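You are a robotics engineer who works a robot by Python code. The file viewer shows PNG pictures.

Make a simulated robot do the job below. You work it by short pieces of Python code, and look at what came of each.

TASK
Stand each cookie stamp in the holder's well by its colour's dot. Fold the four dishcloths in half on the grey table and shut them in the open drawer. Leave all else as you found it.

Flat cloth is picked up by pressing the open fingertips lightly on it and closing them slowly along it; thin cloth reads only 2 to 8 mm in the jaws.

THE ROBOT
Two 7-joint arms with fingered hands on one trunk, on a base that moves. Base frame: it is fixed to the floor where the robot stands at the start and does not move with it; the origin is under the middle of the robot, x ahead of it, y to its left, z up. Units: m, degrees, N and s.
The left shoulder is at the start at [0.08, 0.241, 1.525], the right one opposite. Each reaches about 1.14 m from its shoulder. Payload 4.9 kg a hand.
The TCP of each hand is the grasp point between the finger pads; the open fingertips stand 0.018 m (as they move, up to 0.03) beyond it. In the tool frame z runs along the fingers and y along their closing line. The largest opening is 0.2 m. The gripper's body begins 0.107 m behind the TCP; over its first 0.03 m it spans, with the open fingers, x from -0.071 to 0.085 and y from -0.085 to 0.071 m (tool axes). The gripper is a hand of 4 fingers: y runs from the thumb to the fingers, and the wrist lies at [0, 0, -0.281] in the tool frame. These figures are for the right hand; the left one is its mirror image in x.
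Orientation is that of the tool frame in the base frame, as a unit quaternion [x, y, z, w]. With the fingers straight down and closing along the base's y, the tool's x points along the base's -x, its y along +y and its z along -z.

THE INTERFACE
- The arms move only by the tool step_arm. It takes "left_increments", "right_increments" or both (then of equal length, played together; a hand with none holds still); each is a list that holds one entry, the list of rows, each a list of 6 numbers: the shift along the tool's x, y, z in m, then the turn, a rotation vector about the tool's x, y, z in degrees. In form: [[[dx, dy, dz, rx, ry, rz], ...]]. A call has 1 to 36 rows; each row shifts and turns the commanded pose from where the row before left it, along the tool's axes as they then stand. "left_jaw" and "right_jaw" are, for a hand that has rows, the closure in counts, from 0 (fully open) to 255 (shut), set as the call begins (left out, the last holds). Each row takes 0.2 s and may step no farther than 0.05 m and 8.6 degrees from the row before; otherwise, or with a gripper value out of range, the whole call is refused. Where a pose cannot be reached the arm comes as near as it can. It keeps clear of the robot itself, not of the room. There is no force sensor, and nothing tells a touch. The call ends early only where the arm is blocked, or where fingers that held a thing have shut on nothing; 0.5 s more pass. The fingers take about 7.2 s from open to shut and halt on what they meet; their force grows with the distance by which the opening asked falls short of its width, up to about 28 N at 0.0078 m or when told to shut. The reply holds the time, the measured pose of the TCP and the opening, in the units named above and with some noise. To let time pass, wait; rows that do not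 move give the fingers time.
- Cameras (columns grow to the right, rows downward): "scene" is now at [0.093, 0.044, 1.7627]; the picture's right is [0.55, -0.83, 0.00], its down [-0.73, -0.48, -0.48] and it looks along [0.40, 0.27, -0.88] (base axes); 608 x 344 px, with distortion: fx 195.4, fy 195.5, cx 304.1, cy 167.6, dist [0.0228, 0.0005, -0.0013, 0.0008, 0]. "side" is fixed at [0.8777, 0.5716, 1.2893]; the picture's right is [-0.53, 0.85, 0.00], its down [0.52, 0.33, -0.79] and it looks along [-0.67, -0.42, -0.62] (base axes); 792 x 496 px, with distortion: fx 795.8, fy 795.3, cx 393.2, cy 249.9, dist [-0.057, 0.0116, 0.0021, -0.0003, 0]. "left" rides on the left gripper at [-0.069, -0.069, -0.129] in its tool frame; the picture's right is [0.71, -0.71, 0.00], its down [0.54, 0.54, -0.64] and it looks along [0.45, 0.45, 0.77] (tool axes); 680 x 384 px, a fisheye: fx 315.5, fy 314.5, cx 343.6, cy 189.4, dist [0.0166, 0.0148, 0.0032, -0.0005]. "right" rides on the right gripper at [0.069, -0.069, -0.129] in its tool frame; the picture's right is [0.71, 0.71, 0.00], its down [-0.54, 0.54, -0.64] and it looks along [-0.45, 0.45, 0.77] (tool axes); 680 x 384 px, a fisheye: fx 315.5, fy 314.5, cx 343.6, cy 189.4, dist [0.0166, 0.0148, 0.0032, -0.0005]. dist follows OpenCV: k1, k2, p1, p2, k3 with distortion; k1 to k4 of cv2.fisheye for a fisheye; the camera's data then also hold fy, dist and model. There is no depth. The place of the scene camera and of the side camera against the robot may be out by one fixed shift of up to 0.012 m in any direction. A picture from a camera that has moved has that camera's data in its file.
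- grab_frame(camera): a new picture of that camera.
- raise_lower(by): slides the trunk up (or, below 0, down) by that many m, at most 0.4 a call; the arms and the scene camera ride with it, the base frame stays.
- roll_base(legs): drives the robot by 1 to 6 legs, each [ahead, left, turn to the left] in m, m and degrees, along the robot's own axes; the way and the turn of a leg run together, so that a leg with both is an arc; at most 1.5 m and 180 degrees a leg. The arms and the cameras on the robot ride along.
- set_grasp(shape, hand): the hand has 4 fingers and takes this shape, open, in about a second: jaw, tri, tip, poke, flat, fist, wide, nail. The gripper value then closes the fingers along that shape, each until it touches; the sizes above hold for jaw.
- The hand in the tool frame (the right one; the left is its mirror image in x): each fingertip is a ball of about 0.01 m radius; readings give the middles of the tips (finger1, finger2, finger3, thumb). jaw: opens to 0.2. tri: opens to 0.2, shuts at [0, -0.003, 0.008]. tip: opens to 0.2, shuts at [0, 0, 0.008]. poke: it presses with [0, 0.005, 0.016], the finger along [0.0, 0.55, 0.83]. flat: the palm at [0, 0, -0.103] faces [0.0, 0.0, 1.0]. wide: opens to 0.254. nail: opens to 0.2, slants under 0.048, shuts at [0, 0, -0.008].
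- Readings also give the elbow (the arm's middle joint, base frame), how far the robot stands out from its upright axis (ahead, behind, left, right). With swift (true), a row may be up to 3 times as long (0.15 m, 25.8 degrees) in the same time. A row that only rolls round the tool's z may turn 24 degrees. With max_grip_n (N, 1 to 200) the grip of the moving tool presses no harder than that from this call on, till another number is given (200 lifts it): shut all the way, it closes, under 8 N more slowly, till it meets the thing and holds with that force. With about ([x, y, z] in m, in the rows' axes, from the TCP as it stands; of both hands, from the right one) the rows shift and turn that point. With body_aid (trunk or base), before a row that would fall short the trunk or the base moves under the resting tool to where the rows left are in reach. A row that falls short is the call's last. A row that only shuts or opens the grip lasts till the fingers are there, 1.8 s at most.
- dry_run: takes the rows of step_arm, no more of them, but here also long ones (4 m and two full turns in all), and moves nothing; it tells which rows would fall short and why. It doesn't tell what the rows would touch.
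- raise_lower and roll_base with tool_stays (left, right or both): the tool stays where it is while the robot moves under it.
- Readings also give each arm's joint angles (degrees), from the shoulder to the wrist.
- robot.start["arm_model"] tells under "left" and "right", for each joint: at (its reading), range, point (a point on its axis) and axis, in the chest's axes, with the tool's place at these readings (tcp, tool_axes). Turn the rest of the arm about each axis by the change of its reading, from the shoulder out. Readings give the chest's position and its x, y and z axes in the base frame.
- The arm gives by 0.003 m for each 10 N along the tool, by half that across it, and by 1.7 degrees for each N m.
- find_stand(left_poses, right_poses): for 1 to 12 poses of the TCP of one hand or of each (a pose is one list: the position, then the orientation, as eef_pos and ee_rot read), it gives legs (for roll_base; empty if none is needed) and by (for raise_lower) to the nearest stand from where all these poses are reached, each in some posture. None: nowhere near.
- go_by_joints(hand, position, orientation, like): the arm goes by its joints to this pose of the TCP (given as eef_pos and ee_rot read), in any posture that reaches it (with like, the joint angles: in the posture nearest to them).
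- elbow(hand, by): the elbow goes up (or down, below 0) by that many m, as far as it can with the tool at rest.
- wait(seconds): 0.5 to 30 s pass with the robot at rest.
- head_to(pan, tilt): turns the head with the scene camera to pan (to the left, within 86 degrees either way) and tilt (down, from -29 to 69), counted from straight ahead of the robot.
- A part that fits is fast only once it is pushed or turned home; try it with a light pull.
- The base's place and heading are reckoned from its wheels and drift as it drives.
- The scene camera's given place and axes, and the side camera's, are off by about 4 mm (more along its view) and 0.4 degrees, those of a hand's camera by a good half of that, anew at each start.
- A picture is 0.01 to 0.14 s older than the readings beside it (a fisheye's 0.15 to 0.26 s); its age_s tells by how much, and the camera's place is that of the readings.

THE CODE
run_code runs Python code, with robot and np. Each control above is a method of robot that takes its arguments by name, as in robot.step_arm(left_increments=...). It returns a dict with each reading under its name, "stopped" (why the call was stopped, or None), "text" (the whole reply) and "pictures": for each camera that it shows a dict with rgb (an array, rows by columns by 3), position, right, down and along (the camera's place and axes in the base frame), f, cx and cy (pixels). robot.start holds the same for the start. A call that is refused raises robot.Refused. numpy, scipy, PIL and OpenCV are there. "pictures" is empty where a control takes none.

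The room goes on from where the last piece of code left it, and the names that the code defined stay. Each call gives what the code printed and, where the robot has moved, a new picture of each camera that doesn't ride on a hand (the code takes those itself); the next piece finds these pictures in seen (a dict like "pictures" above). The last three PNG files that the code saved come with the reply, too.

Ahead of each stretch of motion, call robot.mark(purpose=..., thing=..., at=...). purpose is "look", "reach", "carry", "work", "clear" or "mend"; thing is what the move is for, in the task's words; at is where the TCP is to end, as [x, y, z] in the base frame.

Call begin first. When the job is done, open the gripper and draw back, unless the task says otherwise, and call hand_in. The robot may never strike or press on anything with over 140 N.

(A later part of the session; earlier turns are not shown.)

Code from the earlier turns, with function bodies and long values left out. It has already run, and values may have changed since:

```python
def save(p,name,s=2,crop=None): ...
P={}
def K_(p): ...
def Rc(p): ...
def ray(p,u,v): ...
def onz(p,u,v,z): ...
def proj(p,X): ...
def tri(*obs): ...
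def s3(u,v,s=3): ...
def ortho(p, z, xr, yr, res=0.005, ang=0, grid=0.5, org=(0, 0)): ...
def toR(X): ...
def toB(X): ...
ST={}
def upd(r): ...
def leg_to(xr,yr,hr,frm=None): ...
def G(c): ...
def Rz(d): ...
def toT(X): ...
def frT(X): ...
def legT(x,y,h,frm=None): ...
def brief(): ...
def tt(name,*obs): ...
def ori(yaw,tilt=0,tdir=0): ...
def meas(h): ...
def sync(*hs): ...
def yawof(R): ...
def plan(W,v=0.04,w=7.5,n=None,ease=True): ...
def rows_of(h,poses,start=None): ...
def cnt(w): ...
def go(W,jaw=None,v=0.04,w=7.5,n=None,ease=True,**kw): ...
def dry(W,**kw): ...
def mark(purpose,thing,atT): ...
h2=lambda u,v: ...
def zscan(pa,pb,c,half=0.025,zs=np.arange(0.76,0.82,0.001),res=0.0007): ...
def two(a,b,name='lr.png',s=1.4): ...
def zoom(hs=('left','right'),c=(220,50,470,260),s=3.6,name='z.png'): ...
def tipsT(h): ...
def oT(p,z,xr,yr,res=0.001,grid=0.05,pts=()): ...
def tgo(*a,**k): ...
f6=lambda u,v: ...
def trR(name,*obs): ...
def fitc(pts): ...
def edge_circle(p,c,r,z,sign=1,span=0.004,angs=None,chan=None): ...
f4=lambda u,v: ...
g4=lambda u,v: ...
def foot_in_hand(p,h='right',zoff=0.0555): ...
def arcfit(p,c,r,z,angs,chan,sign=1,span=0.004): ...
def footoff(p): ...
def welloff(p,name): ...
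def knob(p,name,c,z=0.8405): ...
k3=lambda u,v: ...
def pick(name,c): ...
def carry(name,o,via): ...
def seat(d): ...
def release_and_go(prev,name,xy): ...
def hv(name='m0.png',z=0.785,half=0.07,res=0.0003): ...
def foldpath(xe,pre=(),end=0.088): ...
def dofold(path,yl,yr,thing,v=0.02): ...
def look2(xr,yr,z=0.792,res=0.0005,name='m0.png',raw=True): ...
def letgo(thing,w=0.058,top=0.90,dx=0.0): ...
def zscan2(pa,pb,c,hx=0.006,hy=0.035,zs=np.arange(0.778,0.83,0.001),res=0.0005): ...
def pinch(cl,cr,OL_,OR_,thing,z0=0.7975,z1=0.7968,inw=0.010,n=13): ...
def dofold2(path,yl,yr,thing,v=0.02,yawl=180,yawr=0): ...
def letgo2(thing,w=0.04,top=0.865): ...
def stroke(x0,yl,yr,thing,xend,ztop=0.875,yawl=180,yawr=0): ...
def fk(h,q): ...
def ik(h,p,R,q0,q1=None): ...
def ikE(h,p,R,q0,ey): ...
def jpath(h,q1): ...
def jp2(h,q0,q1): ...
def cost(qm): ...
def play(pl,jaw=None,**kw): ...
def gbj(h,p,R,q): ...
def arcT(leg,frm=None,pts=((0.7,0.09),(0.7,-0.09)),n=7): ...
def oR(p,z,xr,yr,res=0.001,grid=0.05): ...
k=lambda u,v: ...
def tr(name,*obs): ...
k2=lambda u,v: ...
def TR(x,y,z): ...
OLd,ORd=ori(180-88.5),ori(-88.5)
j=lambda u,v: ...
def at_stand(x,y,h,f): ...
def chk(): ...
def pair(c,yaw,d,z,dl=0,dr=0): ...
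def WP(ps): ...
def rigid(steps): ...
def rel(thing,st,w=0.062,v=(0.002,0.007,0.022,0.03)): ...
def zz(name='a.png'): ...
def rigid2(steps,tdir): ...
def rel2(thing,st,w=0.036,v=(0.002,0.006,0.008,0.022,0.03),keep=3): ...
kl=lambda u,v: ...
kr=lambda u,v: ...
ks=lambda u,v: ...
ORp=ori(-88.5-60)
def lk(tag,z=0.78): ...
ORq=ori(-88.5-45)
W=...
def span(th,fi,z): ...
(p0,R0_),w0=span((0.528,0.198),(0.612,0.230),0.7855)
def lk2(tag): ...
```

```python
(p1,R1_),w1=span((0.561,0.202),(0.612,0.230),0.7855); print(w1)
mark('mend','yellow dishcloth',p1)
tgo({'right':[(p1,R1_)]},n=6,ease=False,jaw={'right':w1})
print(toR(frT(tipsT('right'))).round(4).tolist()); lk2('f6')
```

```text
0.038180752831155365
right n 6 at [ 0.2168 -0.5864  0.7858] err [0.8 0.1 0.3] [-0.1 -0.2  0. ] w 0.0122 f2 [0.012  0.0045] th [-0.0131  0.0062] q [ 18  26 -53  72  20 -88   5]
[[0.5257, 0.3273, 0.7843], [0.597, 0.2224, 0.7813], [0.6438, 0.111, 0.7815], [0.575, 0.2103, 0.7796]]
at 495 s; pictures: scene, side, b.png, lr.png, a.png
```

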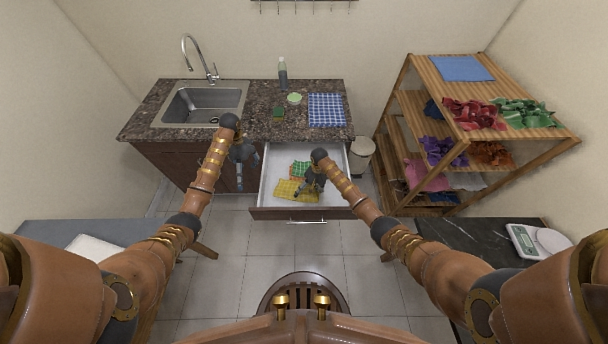

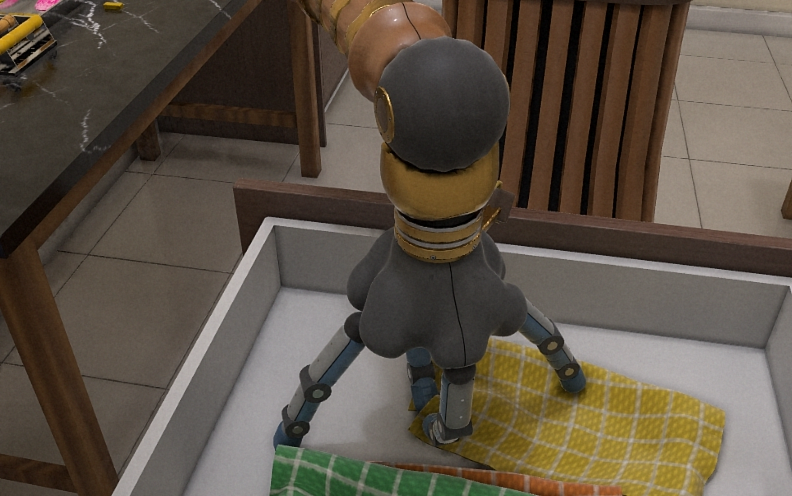

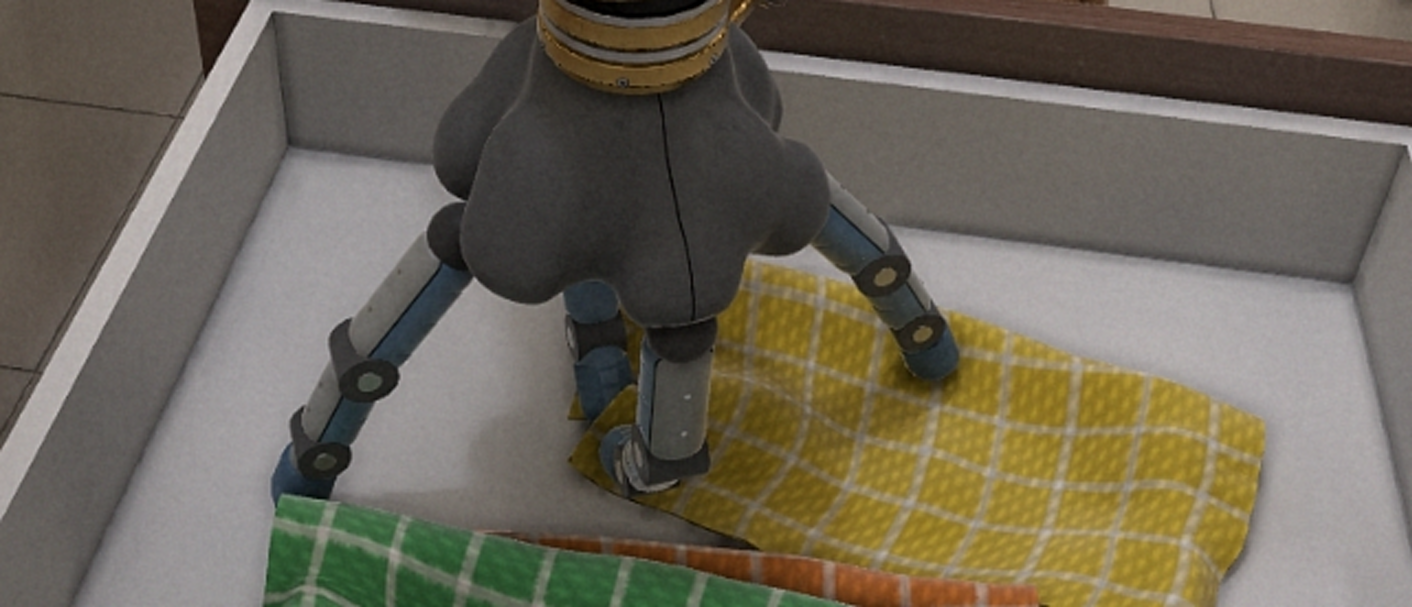

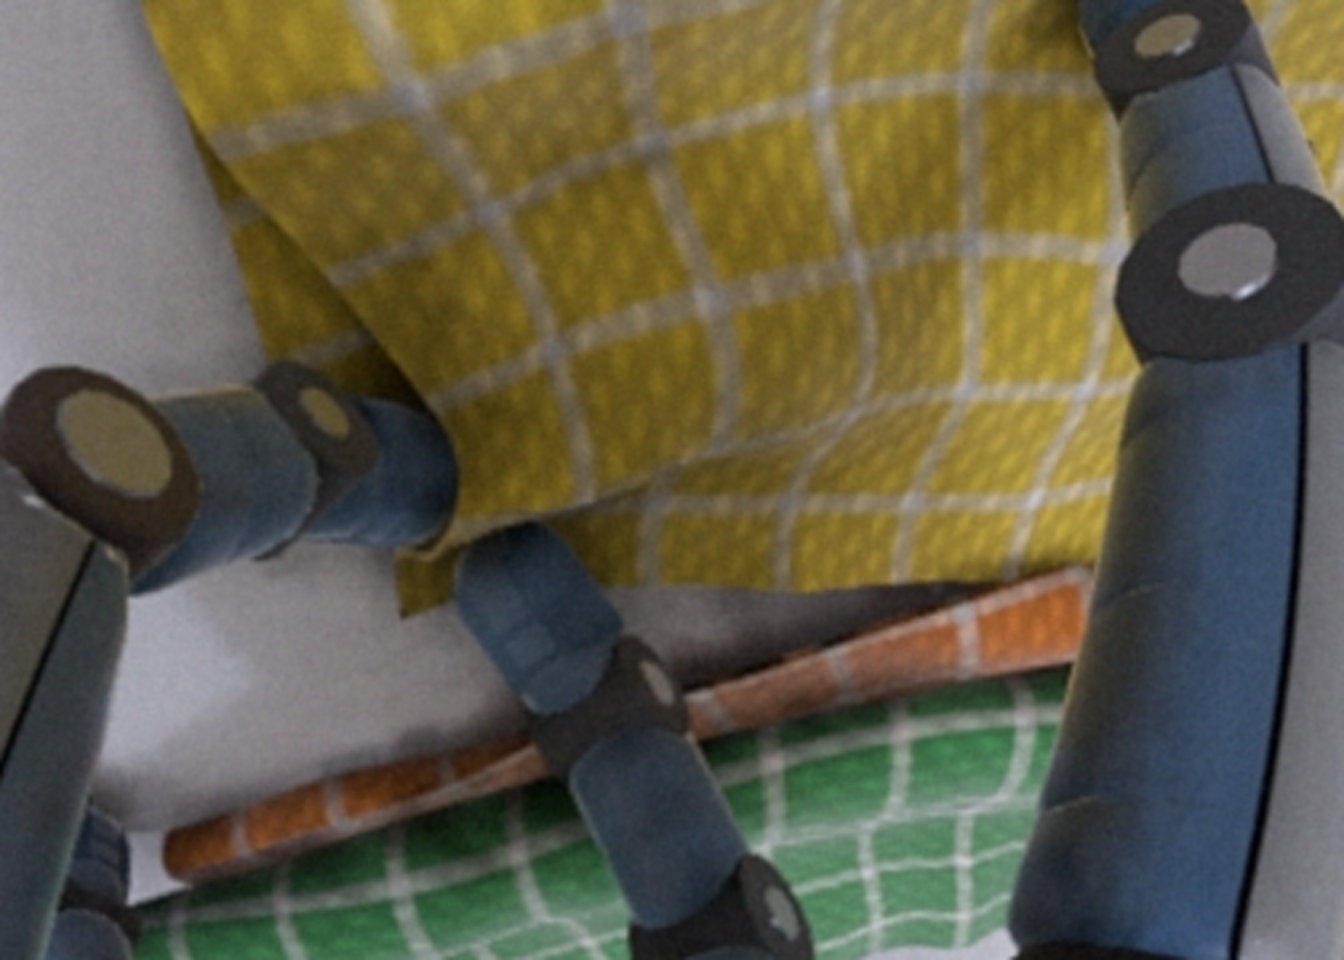

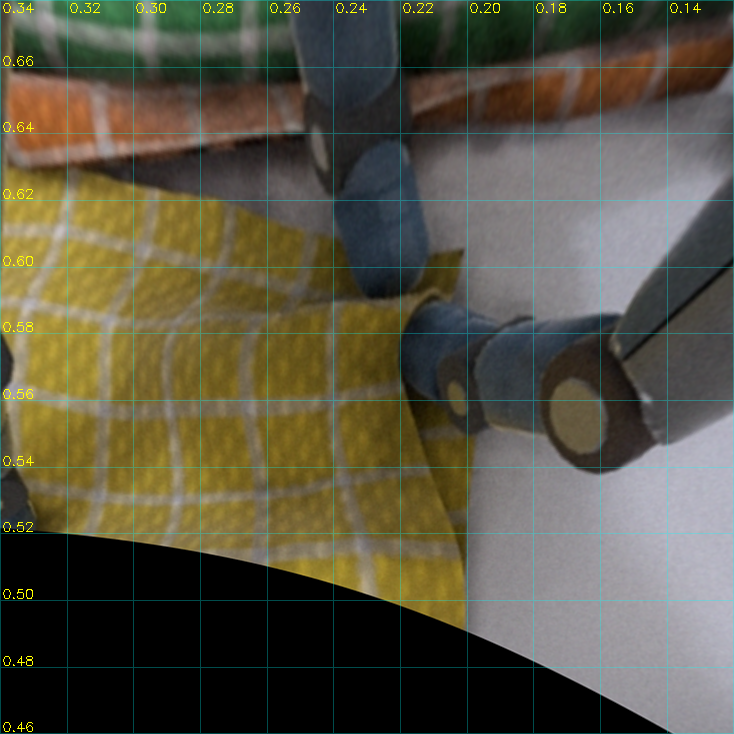

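```python
mark('clear','yellow dishcloth',TR(0.59,0.205,0.895))
tgo({'right':[([p1[0],p1[1],0.795],R1_)]},v=0.005,ease=False)
tgo({'right':[([p1[0],p1[1],0.799],R1_),([p1[0]-0.004,p1[1],0.83],R1_),(TR(0.60,0.19,0.895),ori(-88.5-25))]},v=[0.001,0.008,0.025],jaw={'right':0.05})
lk('f7',0.775)
```

```text
right n 2 at [ 0.216  -0.5869  0.7947] err [ 0.  -0.4 -0.3] [-0.1 -0.2  0. ] w 0.0115 f2 [0.0149 0.0085] th [-0.0139  0.0081] q [ 18  26 -53  74  20 -90   5]
right n 15 at [ 0.1898 -0.5994  0.8953] err [-0.2  0.6  0.3] [-0.4  0.   0.3] w 0.0497 f2 [0.034  0.0079] th [-0.0347  0.0075] q [  27   31  -60   86   27 -101  -29]
at 500 s; pictures: scene, side, lr.png, b.png, a.png
```

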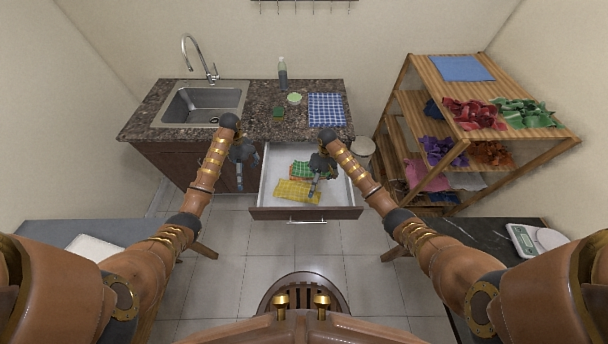

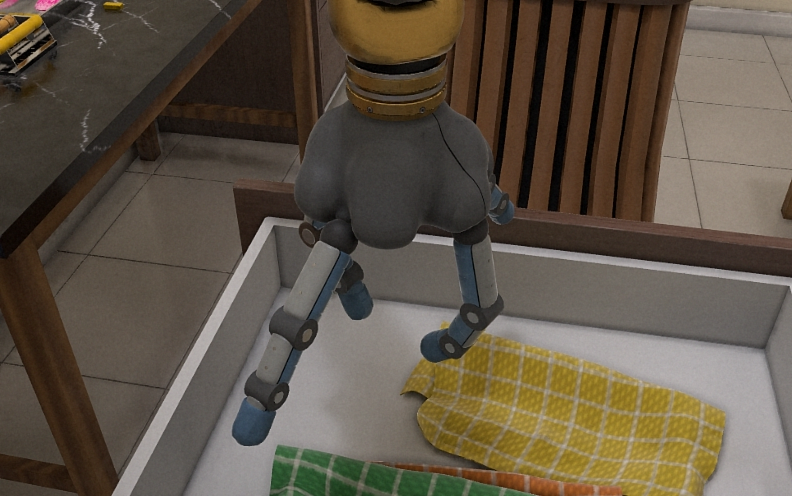

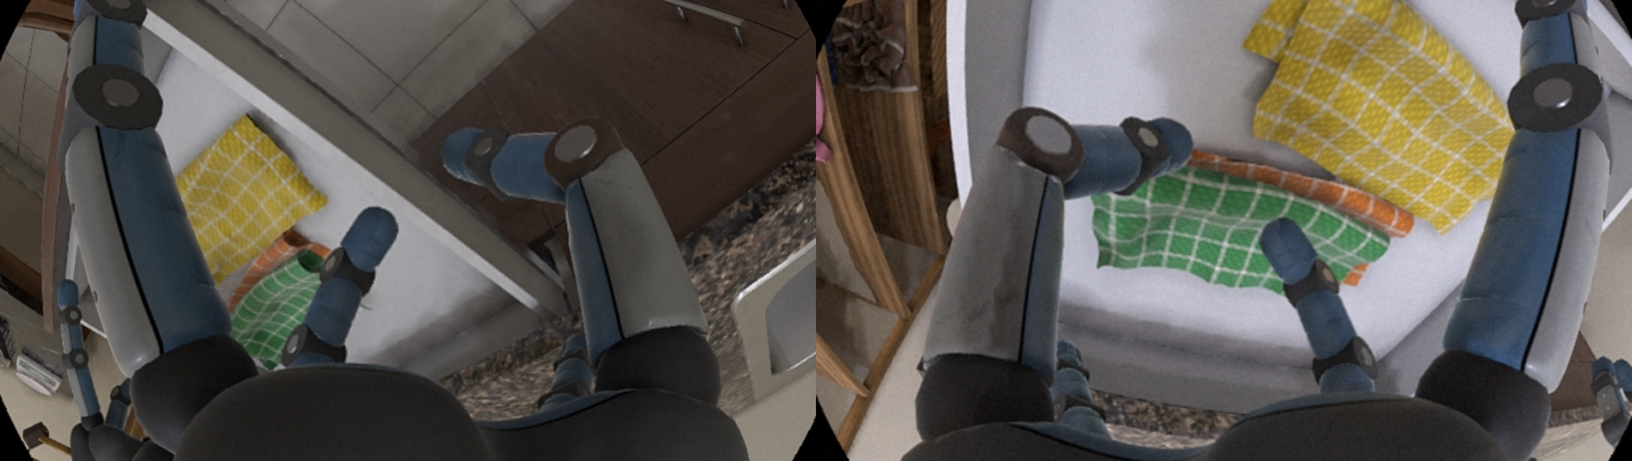

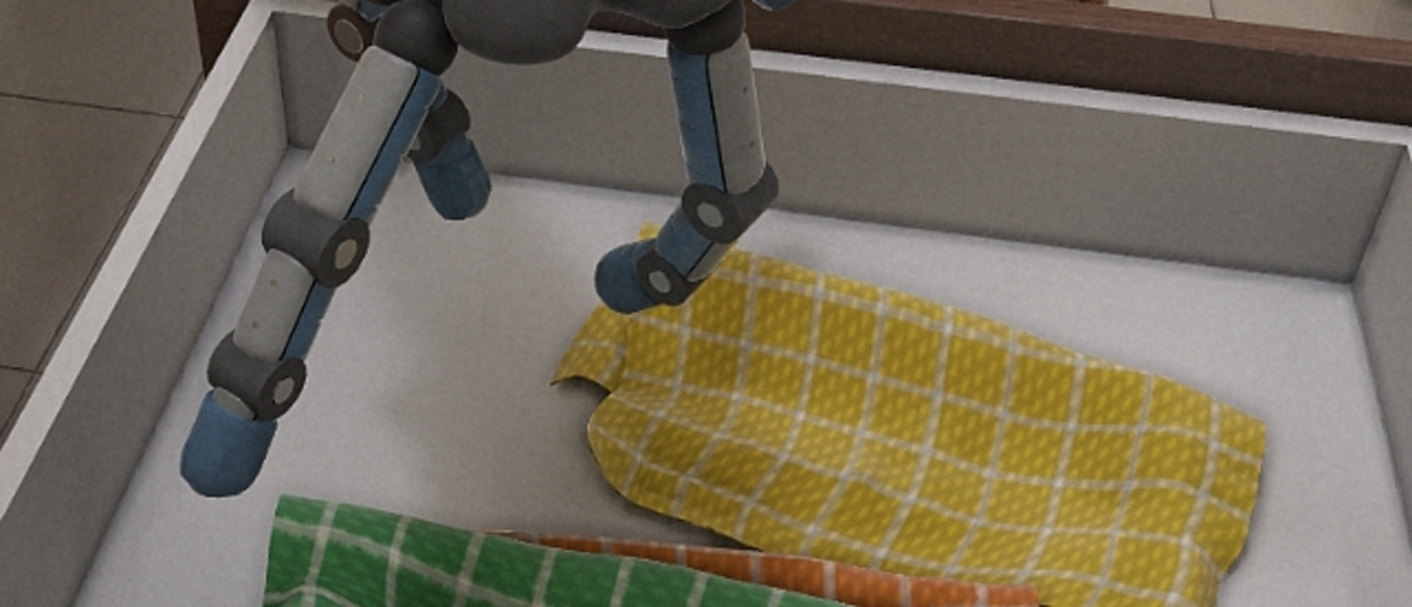

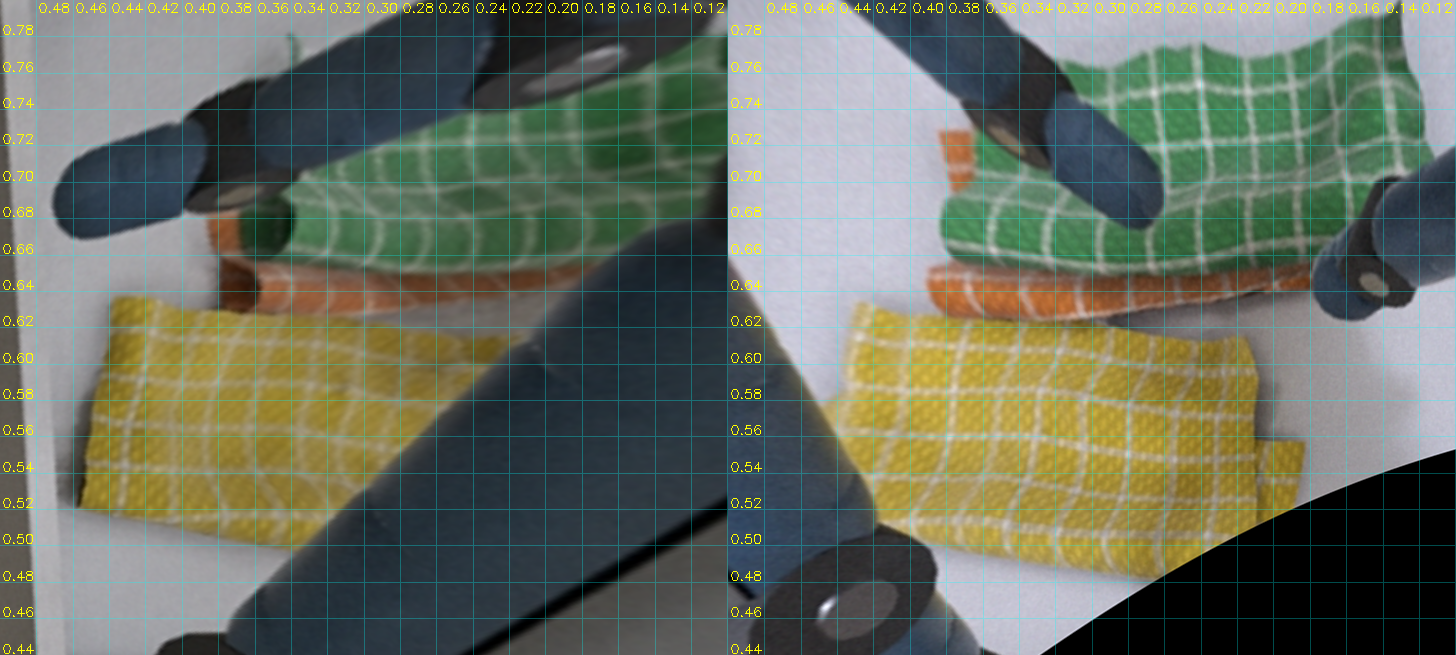

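```python
sync('right')
Rt=ori(-160,3,110)   # tool y at 20 deg in the room, leaning on the thumb
def thumb_at(x,y,zc,R=Rt):
    off=R@np.array(ST['right_fingertips'][3]); return (np.array(TR(x,y,zc))-off,R)
print(toR(frT(Rt@np.array(ST['right_fingertips'][3]))),toR(frT(Rt@np.array(ST['right_fingertips'][1]))))
mark('mend','yellow dishcloth',thumb_at(0.55,0.255,0.778)[0])
tgo({'right':[thumb_at(0.53,0.235,0.86),thumb_at(0.52,0.252,0.80),thumb_at(0.52,0.252,0.7772)]},v=[0.028,0.02,0.005])
print(toR(frT(tipsT('right'))).round(4).tolist())
tgo({'right':[thumb_at(0.55,0.255,0.7772)]},v=0.007)
print(toR(frT(tipsT('right'))).round(4).tolist()); lk2('f8')
```

```text
[-0.0322 -0.0117 -0.0093] [ 0.0325  0.0113 -0.0061]
right n 16 at [ 0.2644 -0.5517  0.7886] err [0.7 0.5 2.1] [ 0.4  0.1 -0.2] w 0.0514 f2 [0.034  0.0079] th [-0.0345  0.0067] q [ 15  21 -52  78  16 -89  18]
[[0.5016, 0.4019, 0.8014], [0.5841, 0.2756, 0.7823], [0.5997, 0.1267, 0.8021], [0.5197, 0.2524, 0.7803]]
right n 6 at [ 0.2678 -0.5811  0.7891] err [0.7 0.8 3.4] [ 0.9  0.1 -0.2] w 0.0502 f2 [0.034  0.0079] th [-0.0349  0.0084] q [ 12  26 -50  72  19 -87  18]
[[0.5311, 0.4052, 0.8024], [0.6135, 0.279, 0.7825], [0.6292, 0.1301, 0.8022], [0.5485, 0.2563, 0.7794]]
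at 505 s; pictures: scene, side, b.png, lr.png, a.png
```

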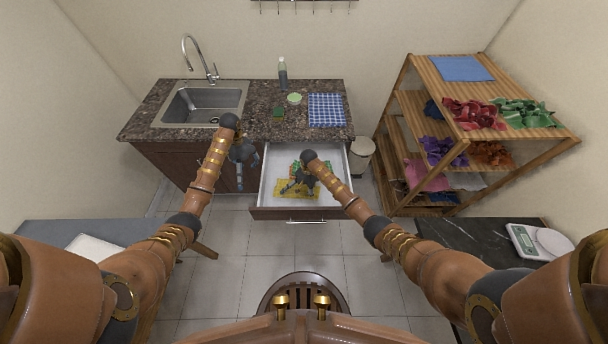

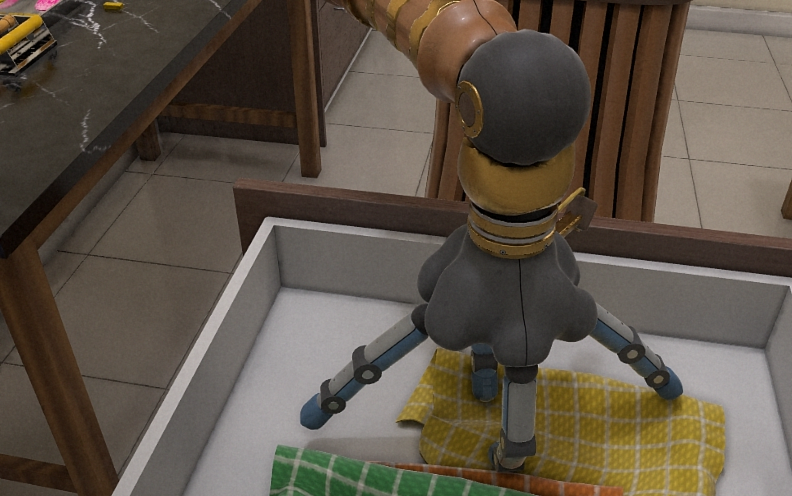

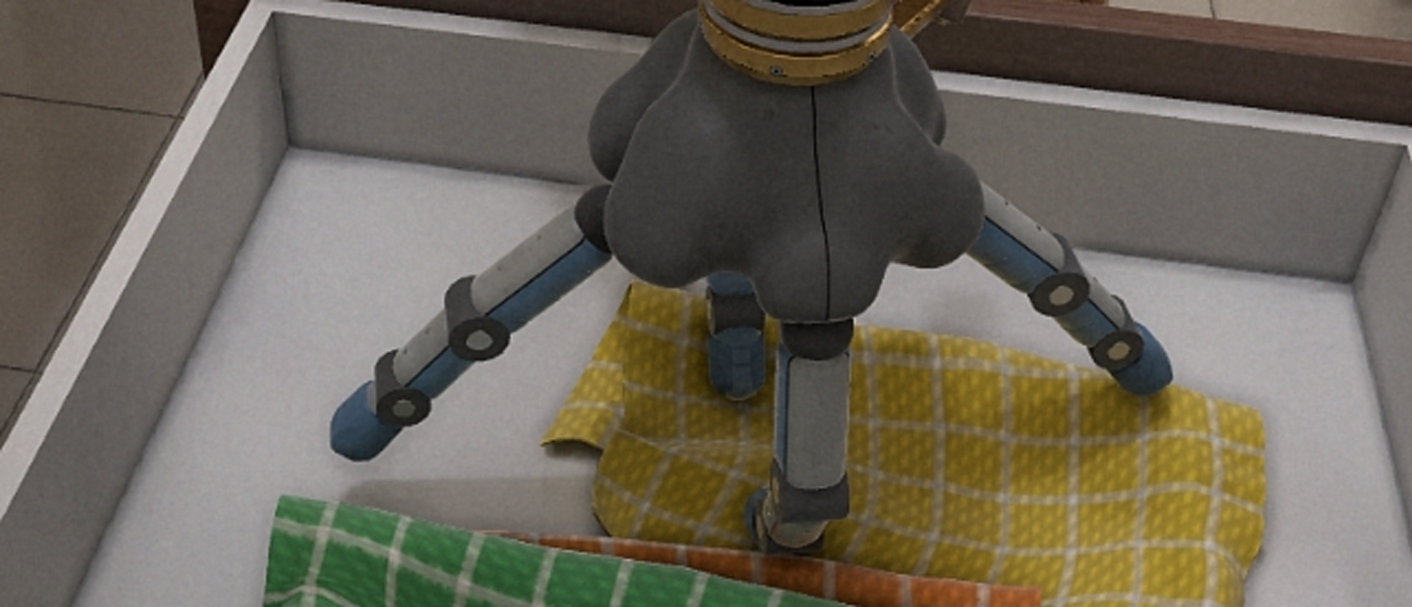

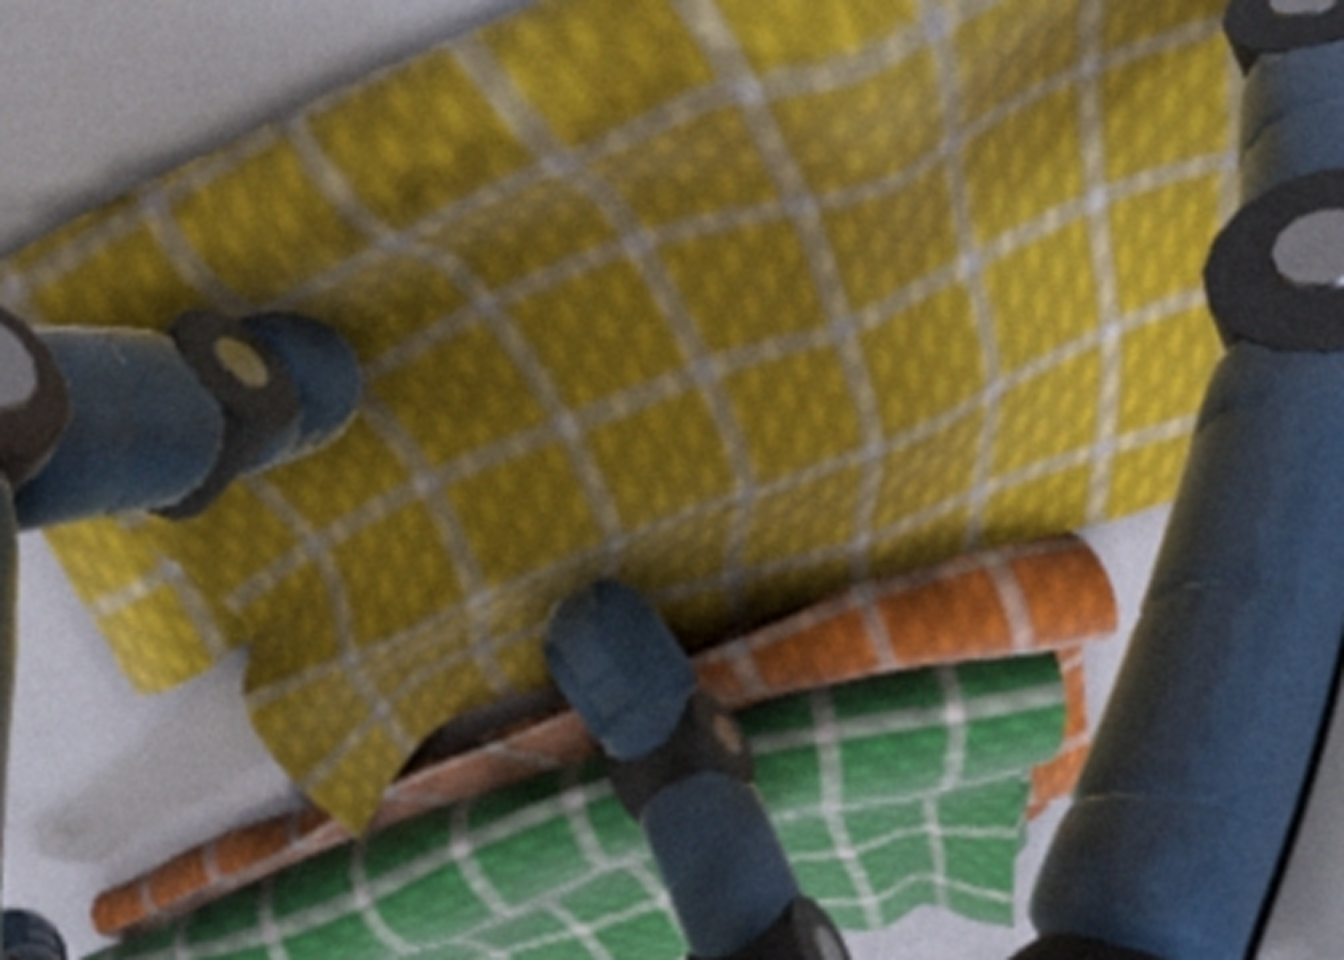

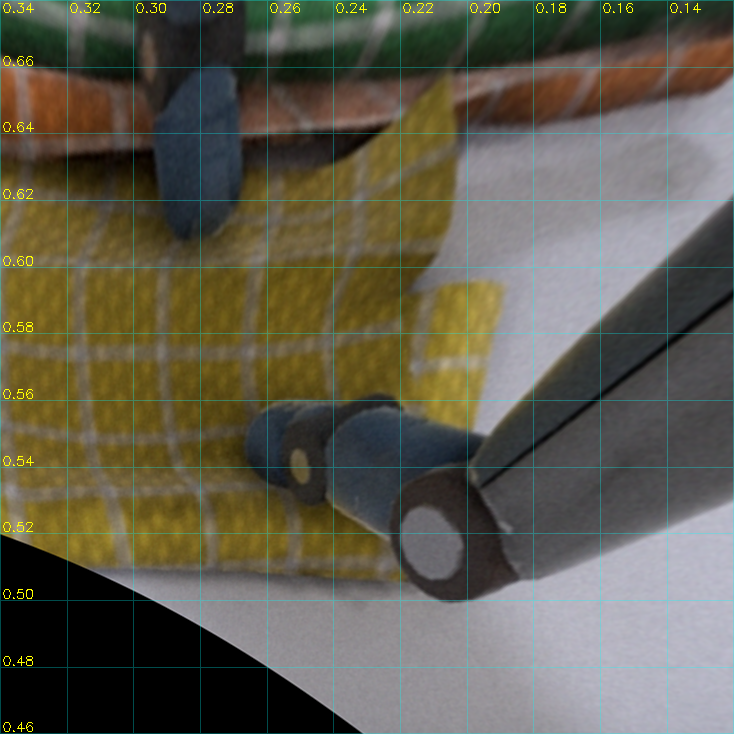

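```python
mark('mend','yellow dishcloth',thumb_at(0.527,0.247,0.781)[0])
tgo({'right':[thumb_at(0.549,0.255,0.7812),thumb_at(0.527,0.247,0.781)]},v=[0.003,0.005])
print(toR(frT(tipsT('right'))).round(4).tolist()); lk2('f9')
```

```text
right n 9 at [ 0.2592 -0.5592  0.7913] err [0.6 0.2 0.1] [ 0.1 -0.1 -0.2] w 0.0509 f2 [0.034  0.0079] th [-0.0349  0.0084] q [ 15  22 -51  78  16 -89  17]
[[0.509, 0.3966, 0.8042], [0.5917, 0.2704, 0.7852], [0.6072, 0.1215, 0.8047], [0.5268, 0.2477, 0.7811]]
at 508 s; pictures: scene, side, b.png, lr.png, a.png
```

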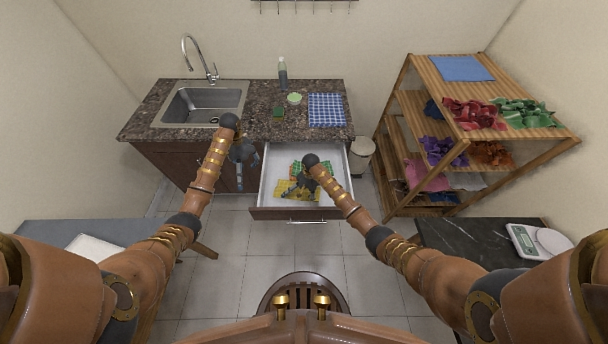

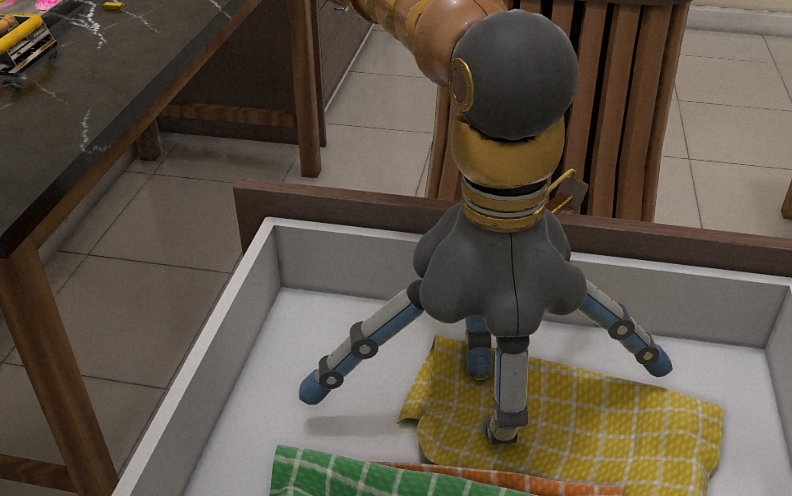

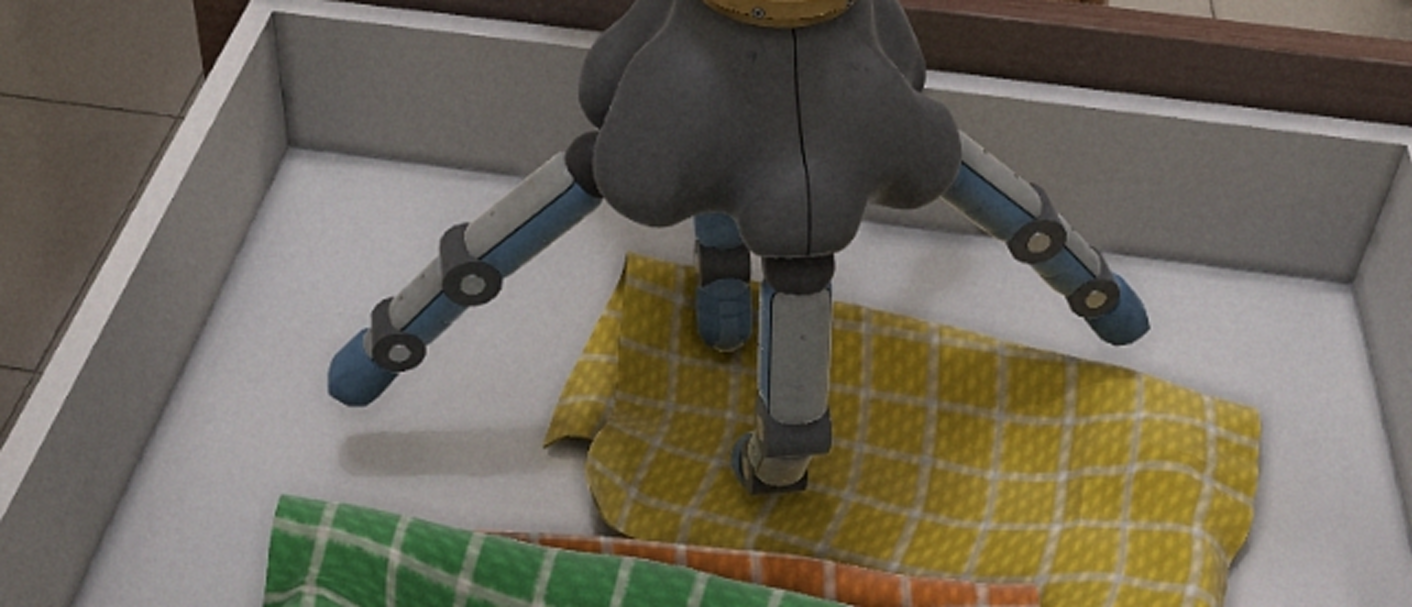

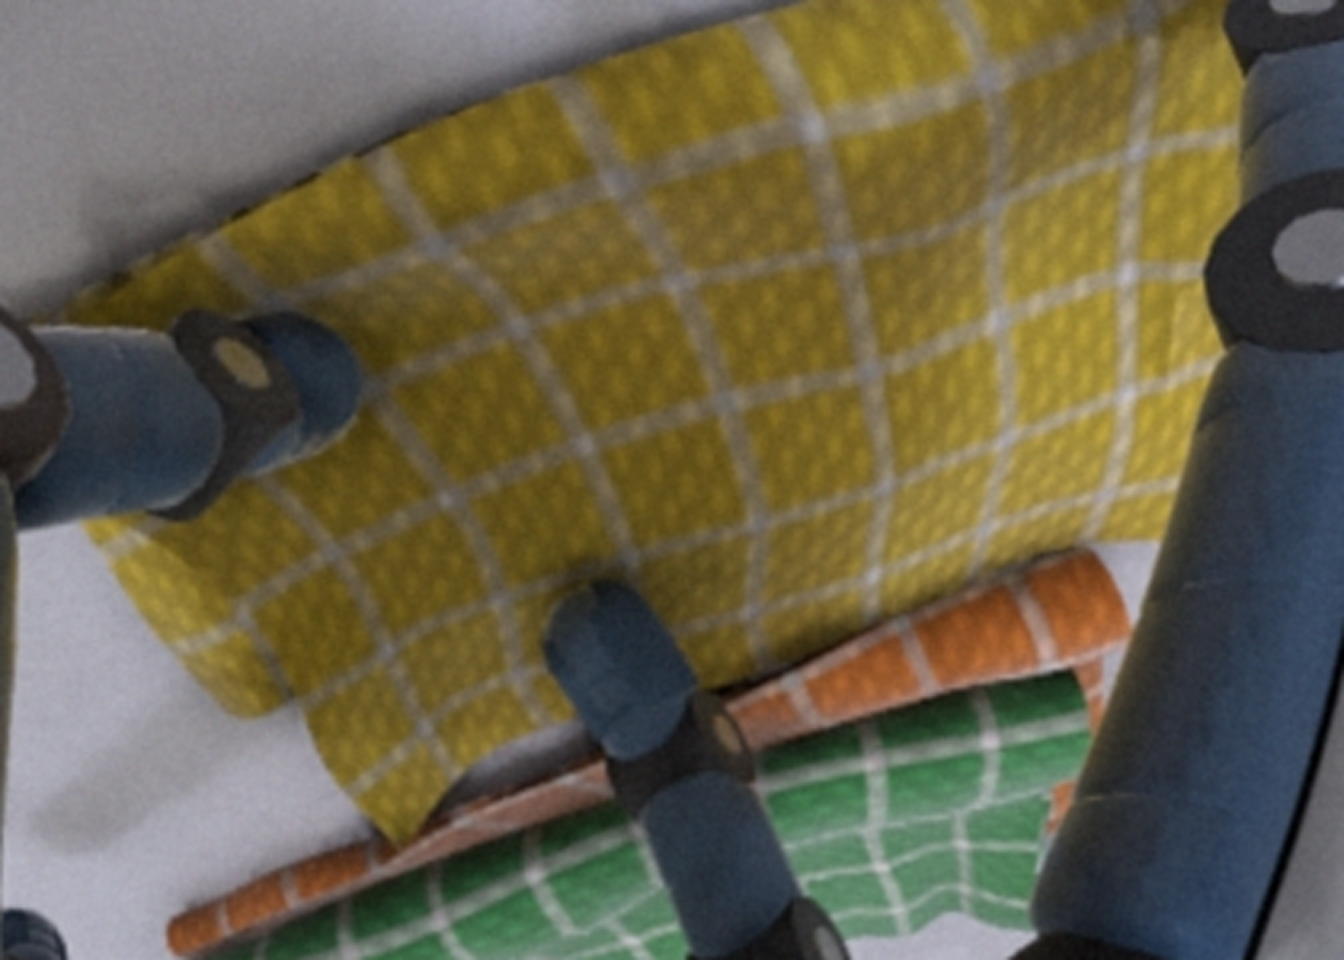

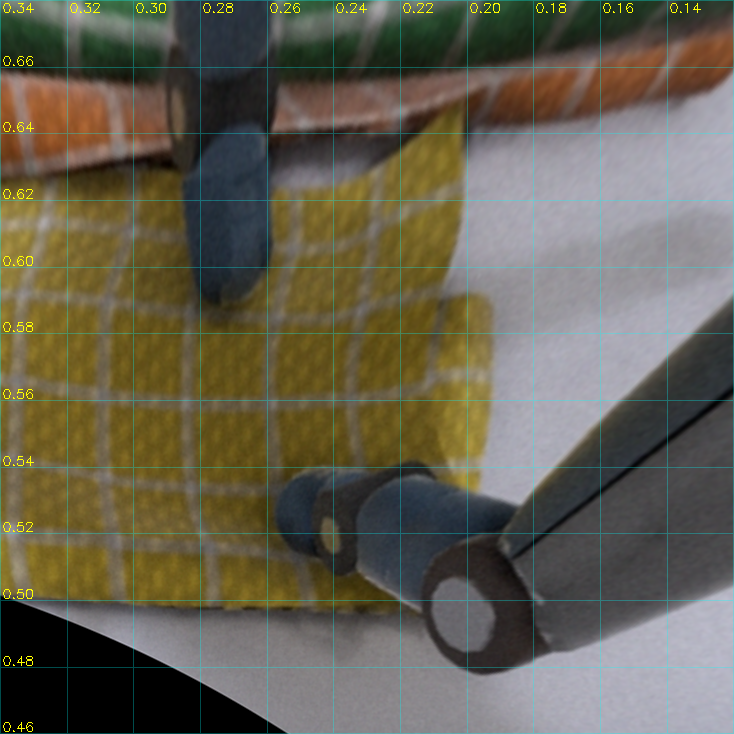

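```python
mark('mend','yellow dishcloth',thumb_at(0.500,0.236,0.781)[0])
tgo({'right':[thumb_at(0.500,0.236,0.7808)]},v=0.005)
P['g2side']=G('side')
mark('clear','yellow dishcloth',TR(0.62,0.17,0.93))
tgo({'right':[thumb_at(0.502,0.236,0.82),(TR(0.575,0.215,0.895),ori(-88.5-45)),(TR(0.62,0.17,0.93),ORd)],'left':[(TR(0.61,0.575,0.945),OLd),(TR(0.613,0.50,0.94),OLd),(TR(0.615,0.40,0.93),OLd)]},v=[0.012,0.03,0.035],jaw={'right':0.062,'left':0.062})
lk('g3',0.775)
```

```text
right n 8 at [ 0.2477 -0.5325  0.7913] err [ 0.1 -0.1  0.3] [ 0.  -0.2 -0.2] w 0.0509 f2 [0.034  0.0079] th [-0.0349  0.0084] q [ 20  17 -54  83  13 -90  16]
right n 15 at [ 0.1697 -0.6206  0.9299] err [-0.3 -0.6 -0.1] [ 0.4  0.2 -0.4] w 0.0624 f2 [0.0401 0.0082] th [-0.0413  0.0082] q [  29   36  -62   86   33 -102  -52]
left n 15 at [ 0.3997 -0.6155  0.9306] err [-0.3 -0.5  0.6] [ 0.4  0.1 -0. ] w 0.0605 f2 [0.041  0.0081] th [-0.0396  0.0077] q [  22   33  -51   84   26 -105  -60]
at 514 s; pictures: scene, side, lr.png, b.png, a.png
```

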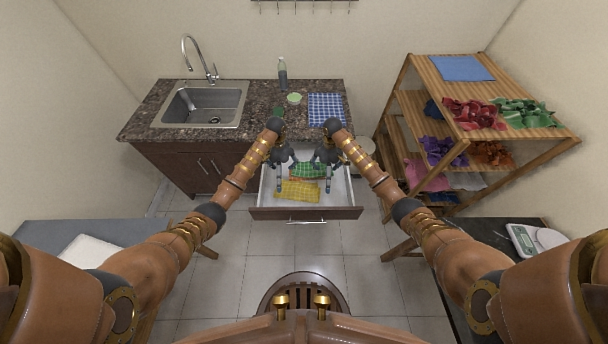

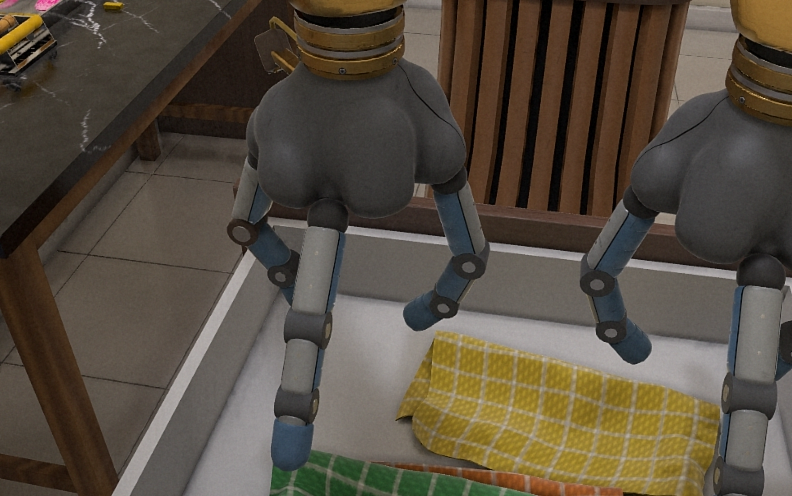

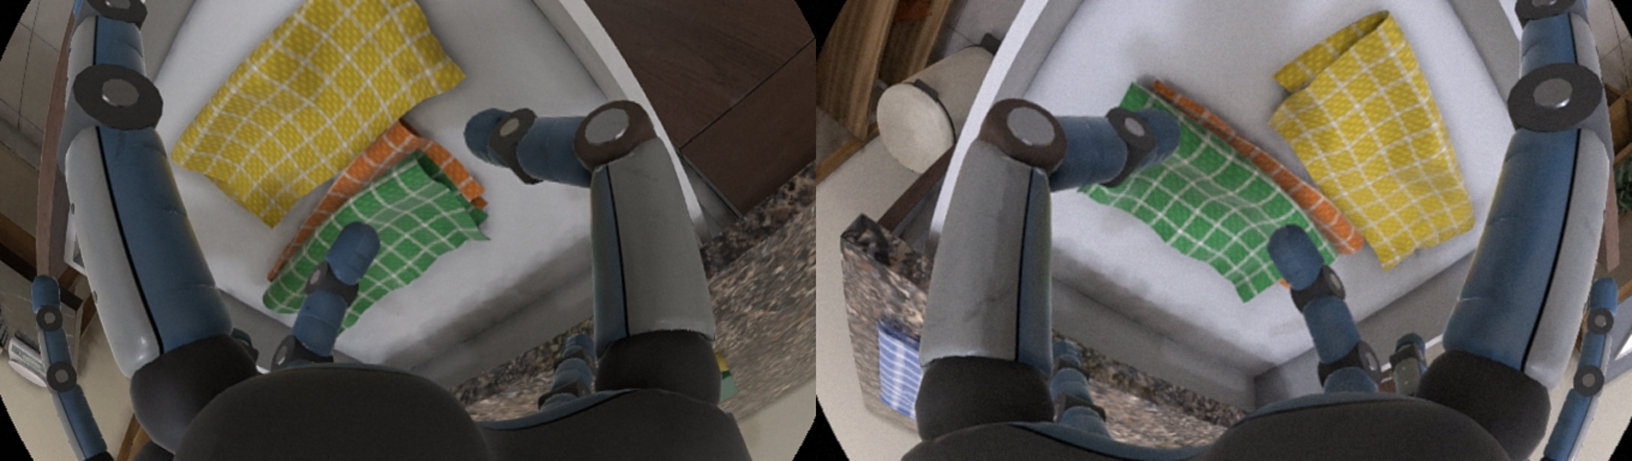

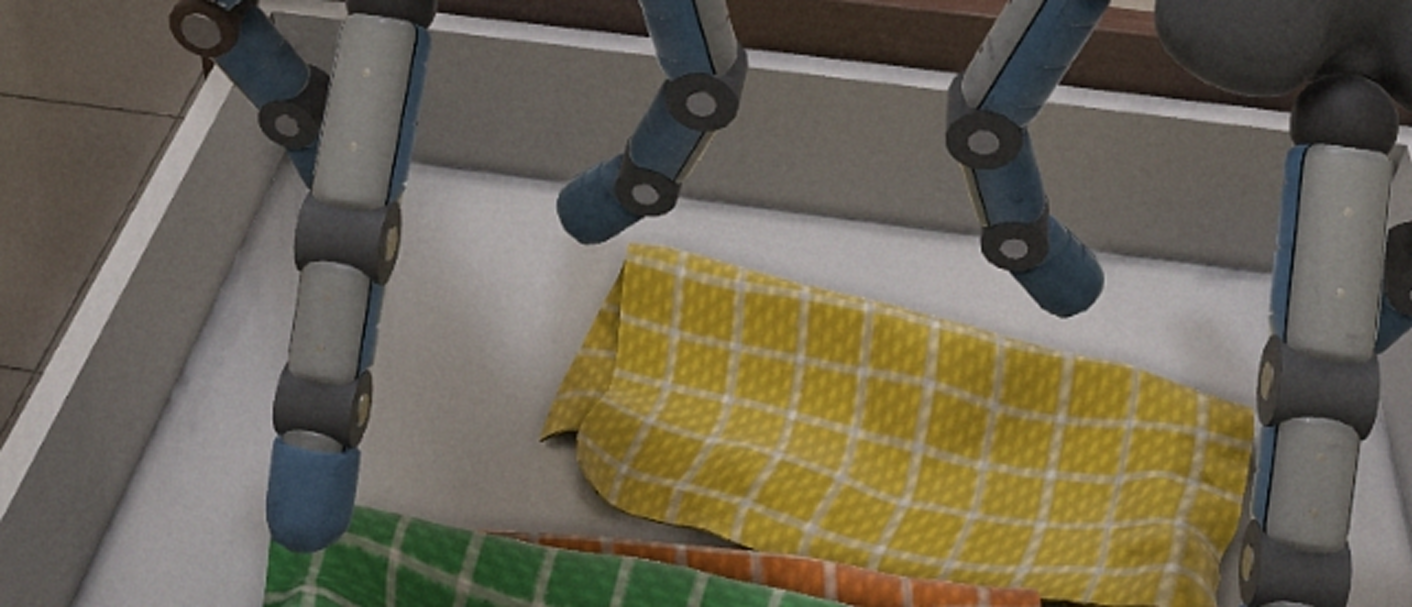

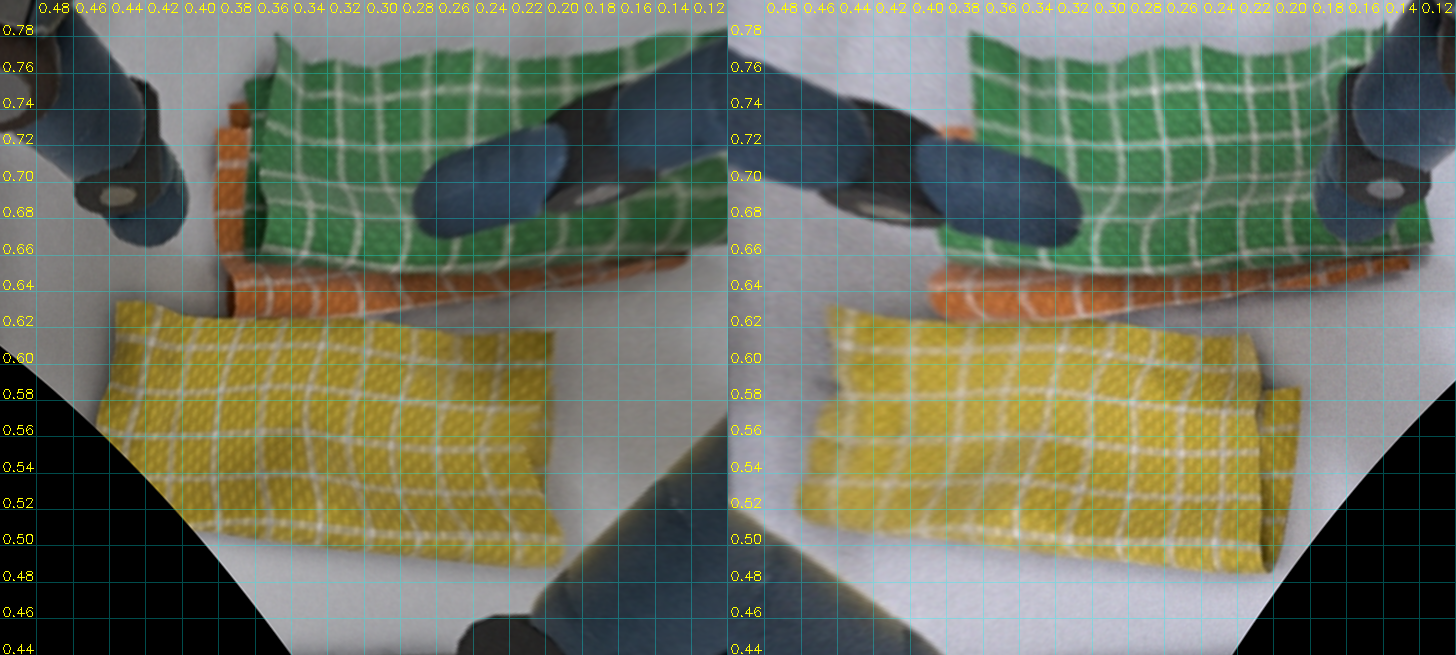

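```python
sync()
print(ST['right_fingertips'][3])
Rt=ori(-155,3,115)
mark('mend','yellow dishcloth',thumb_at(0.524,0.228,0.781,Rt)[0])
tgo({'right':[(TR(0.605,0.215,0.90),ori(-88.5-40)),thumb_at(0.553,0.255,0.83,Rt),thumb_at(0.553,0.255,0.796,Rt),thumb_at(0.553,0.255,0.7803,Rt)],
     'left':[(TR(0.613,0.52,0.94),OLd),(TR(0.61,0.56,0.945),OLd),(TR(0.61,0.56,0.945),OLd),(TR(0.61,0.56,0.945),OLd)]},v=[0.035,0.028,0.018,0.005])
print(toR(frT(tipsT('right'))).round(4).tolist())
tgo({'right':[thumb_at(0.524,0.230,0.7803,Rt)]},v=0.005)
print(toR(frT(tipsT('right'))).round(4).tolist()); lk2('g4')
```

```text
[-0.0002, -0.0413, 0.0082]
right n 16 at [ 0.2733 -0.5898  0.7913] err [0.9 0.1 0.6] [-0.2 -0.3  0.2] w 0.0624 f2 [0.0401 0.0082] th [-0.0413  0.0082] q [ 11  27 -51  71  20 -86  13]
left n 16 at [ 0.5609 -0.6096  0.9442] err [ 0.9  0.4 -0.8] [-0.2  0.  -0. ] w 0.0605 f2 [0.041  0.0081] th [-0.0396  0.0077] q [  38   31  -51   88   25 -107  -74]
[[0.527, 0.4054, 0.8045], [0.6264, 0.2908, 0.7854], [0.6504, 0.1407, 0.8045], [0.553, 0.2559, 0.7808]]
right n 10 at [ 0.2478 -0.5606  0.7912] err [0.3 0.3 0.5] [-0.1 -0.4  0.2] w 0.0626 f2 [0.0401 0.0082] th [-0.0413  0.0082] q [ 17  21 -52  79  16 -88  10]
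[[0.4978, 0.3798, 0.8047], [0.5972, 0.2652, 0.7853], [0.6212, 0.115, 0.804], [0.5238, 0.2303, 0.7806]]
at 520 s; pictures: scene, side, b.png, lr.png, a.png
```

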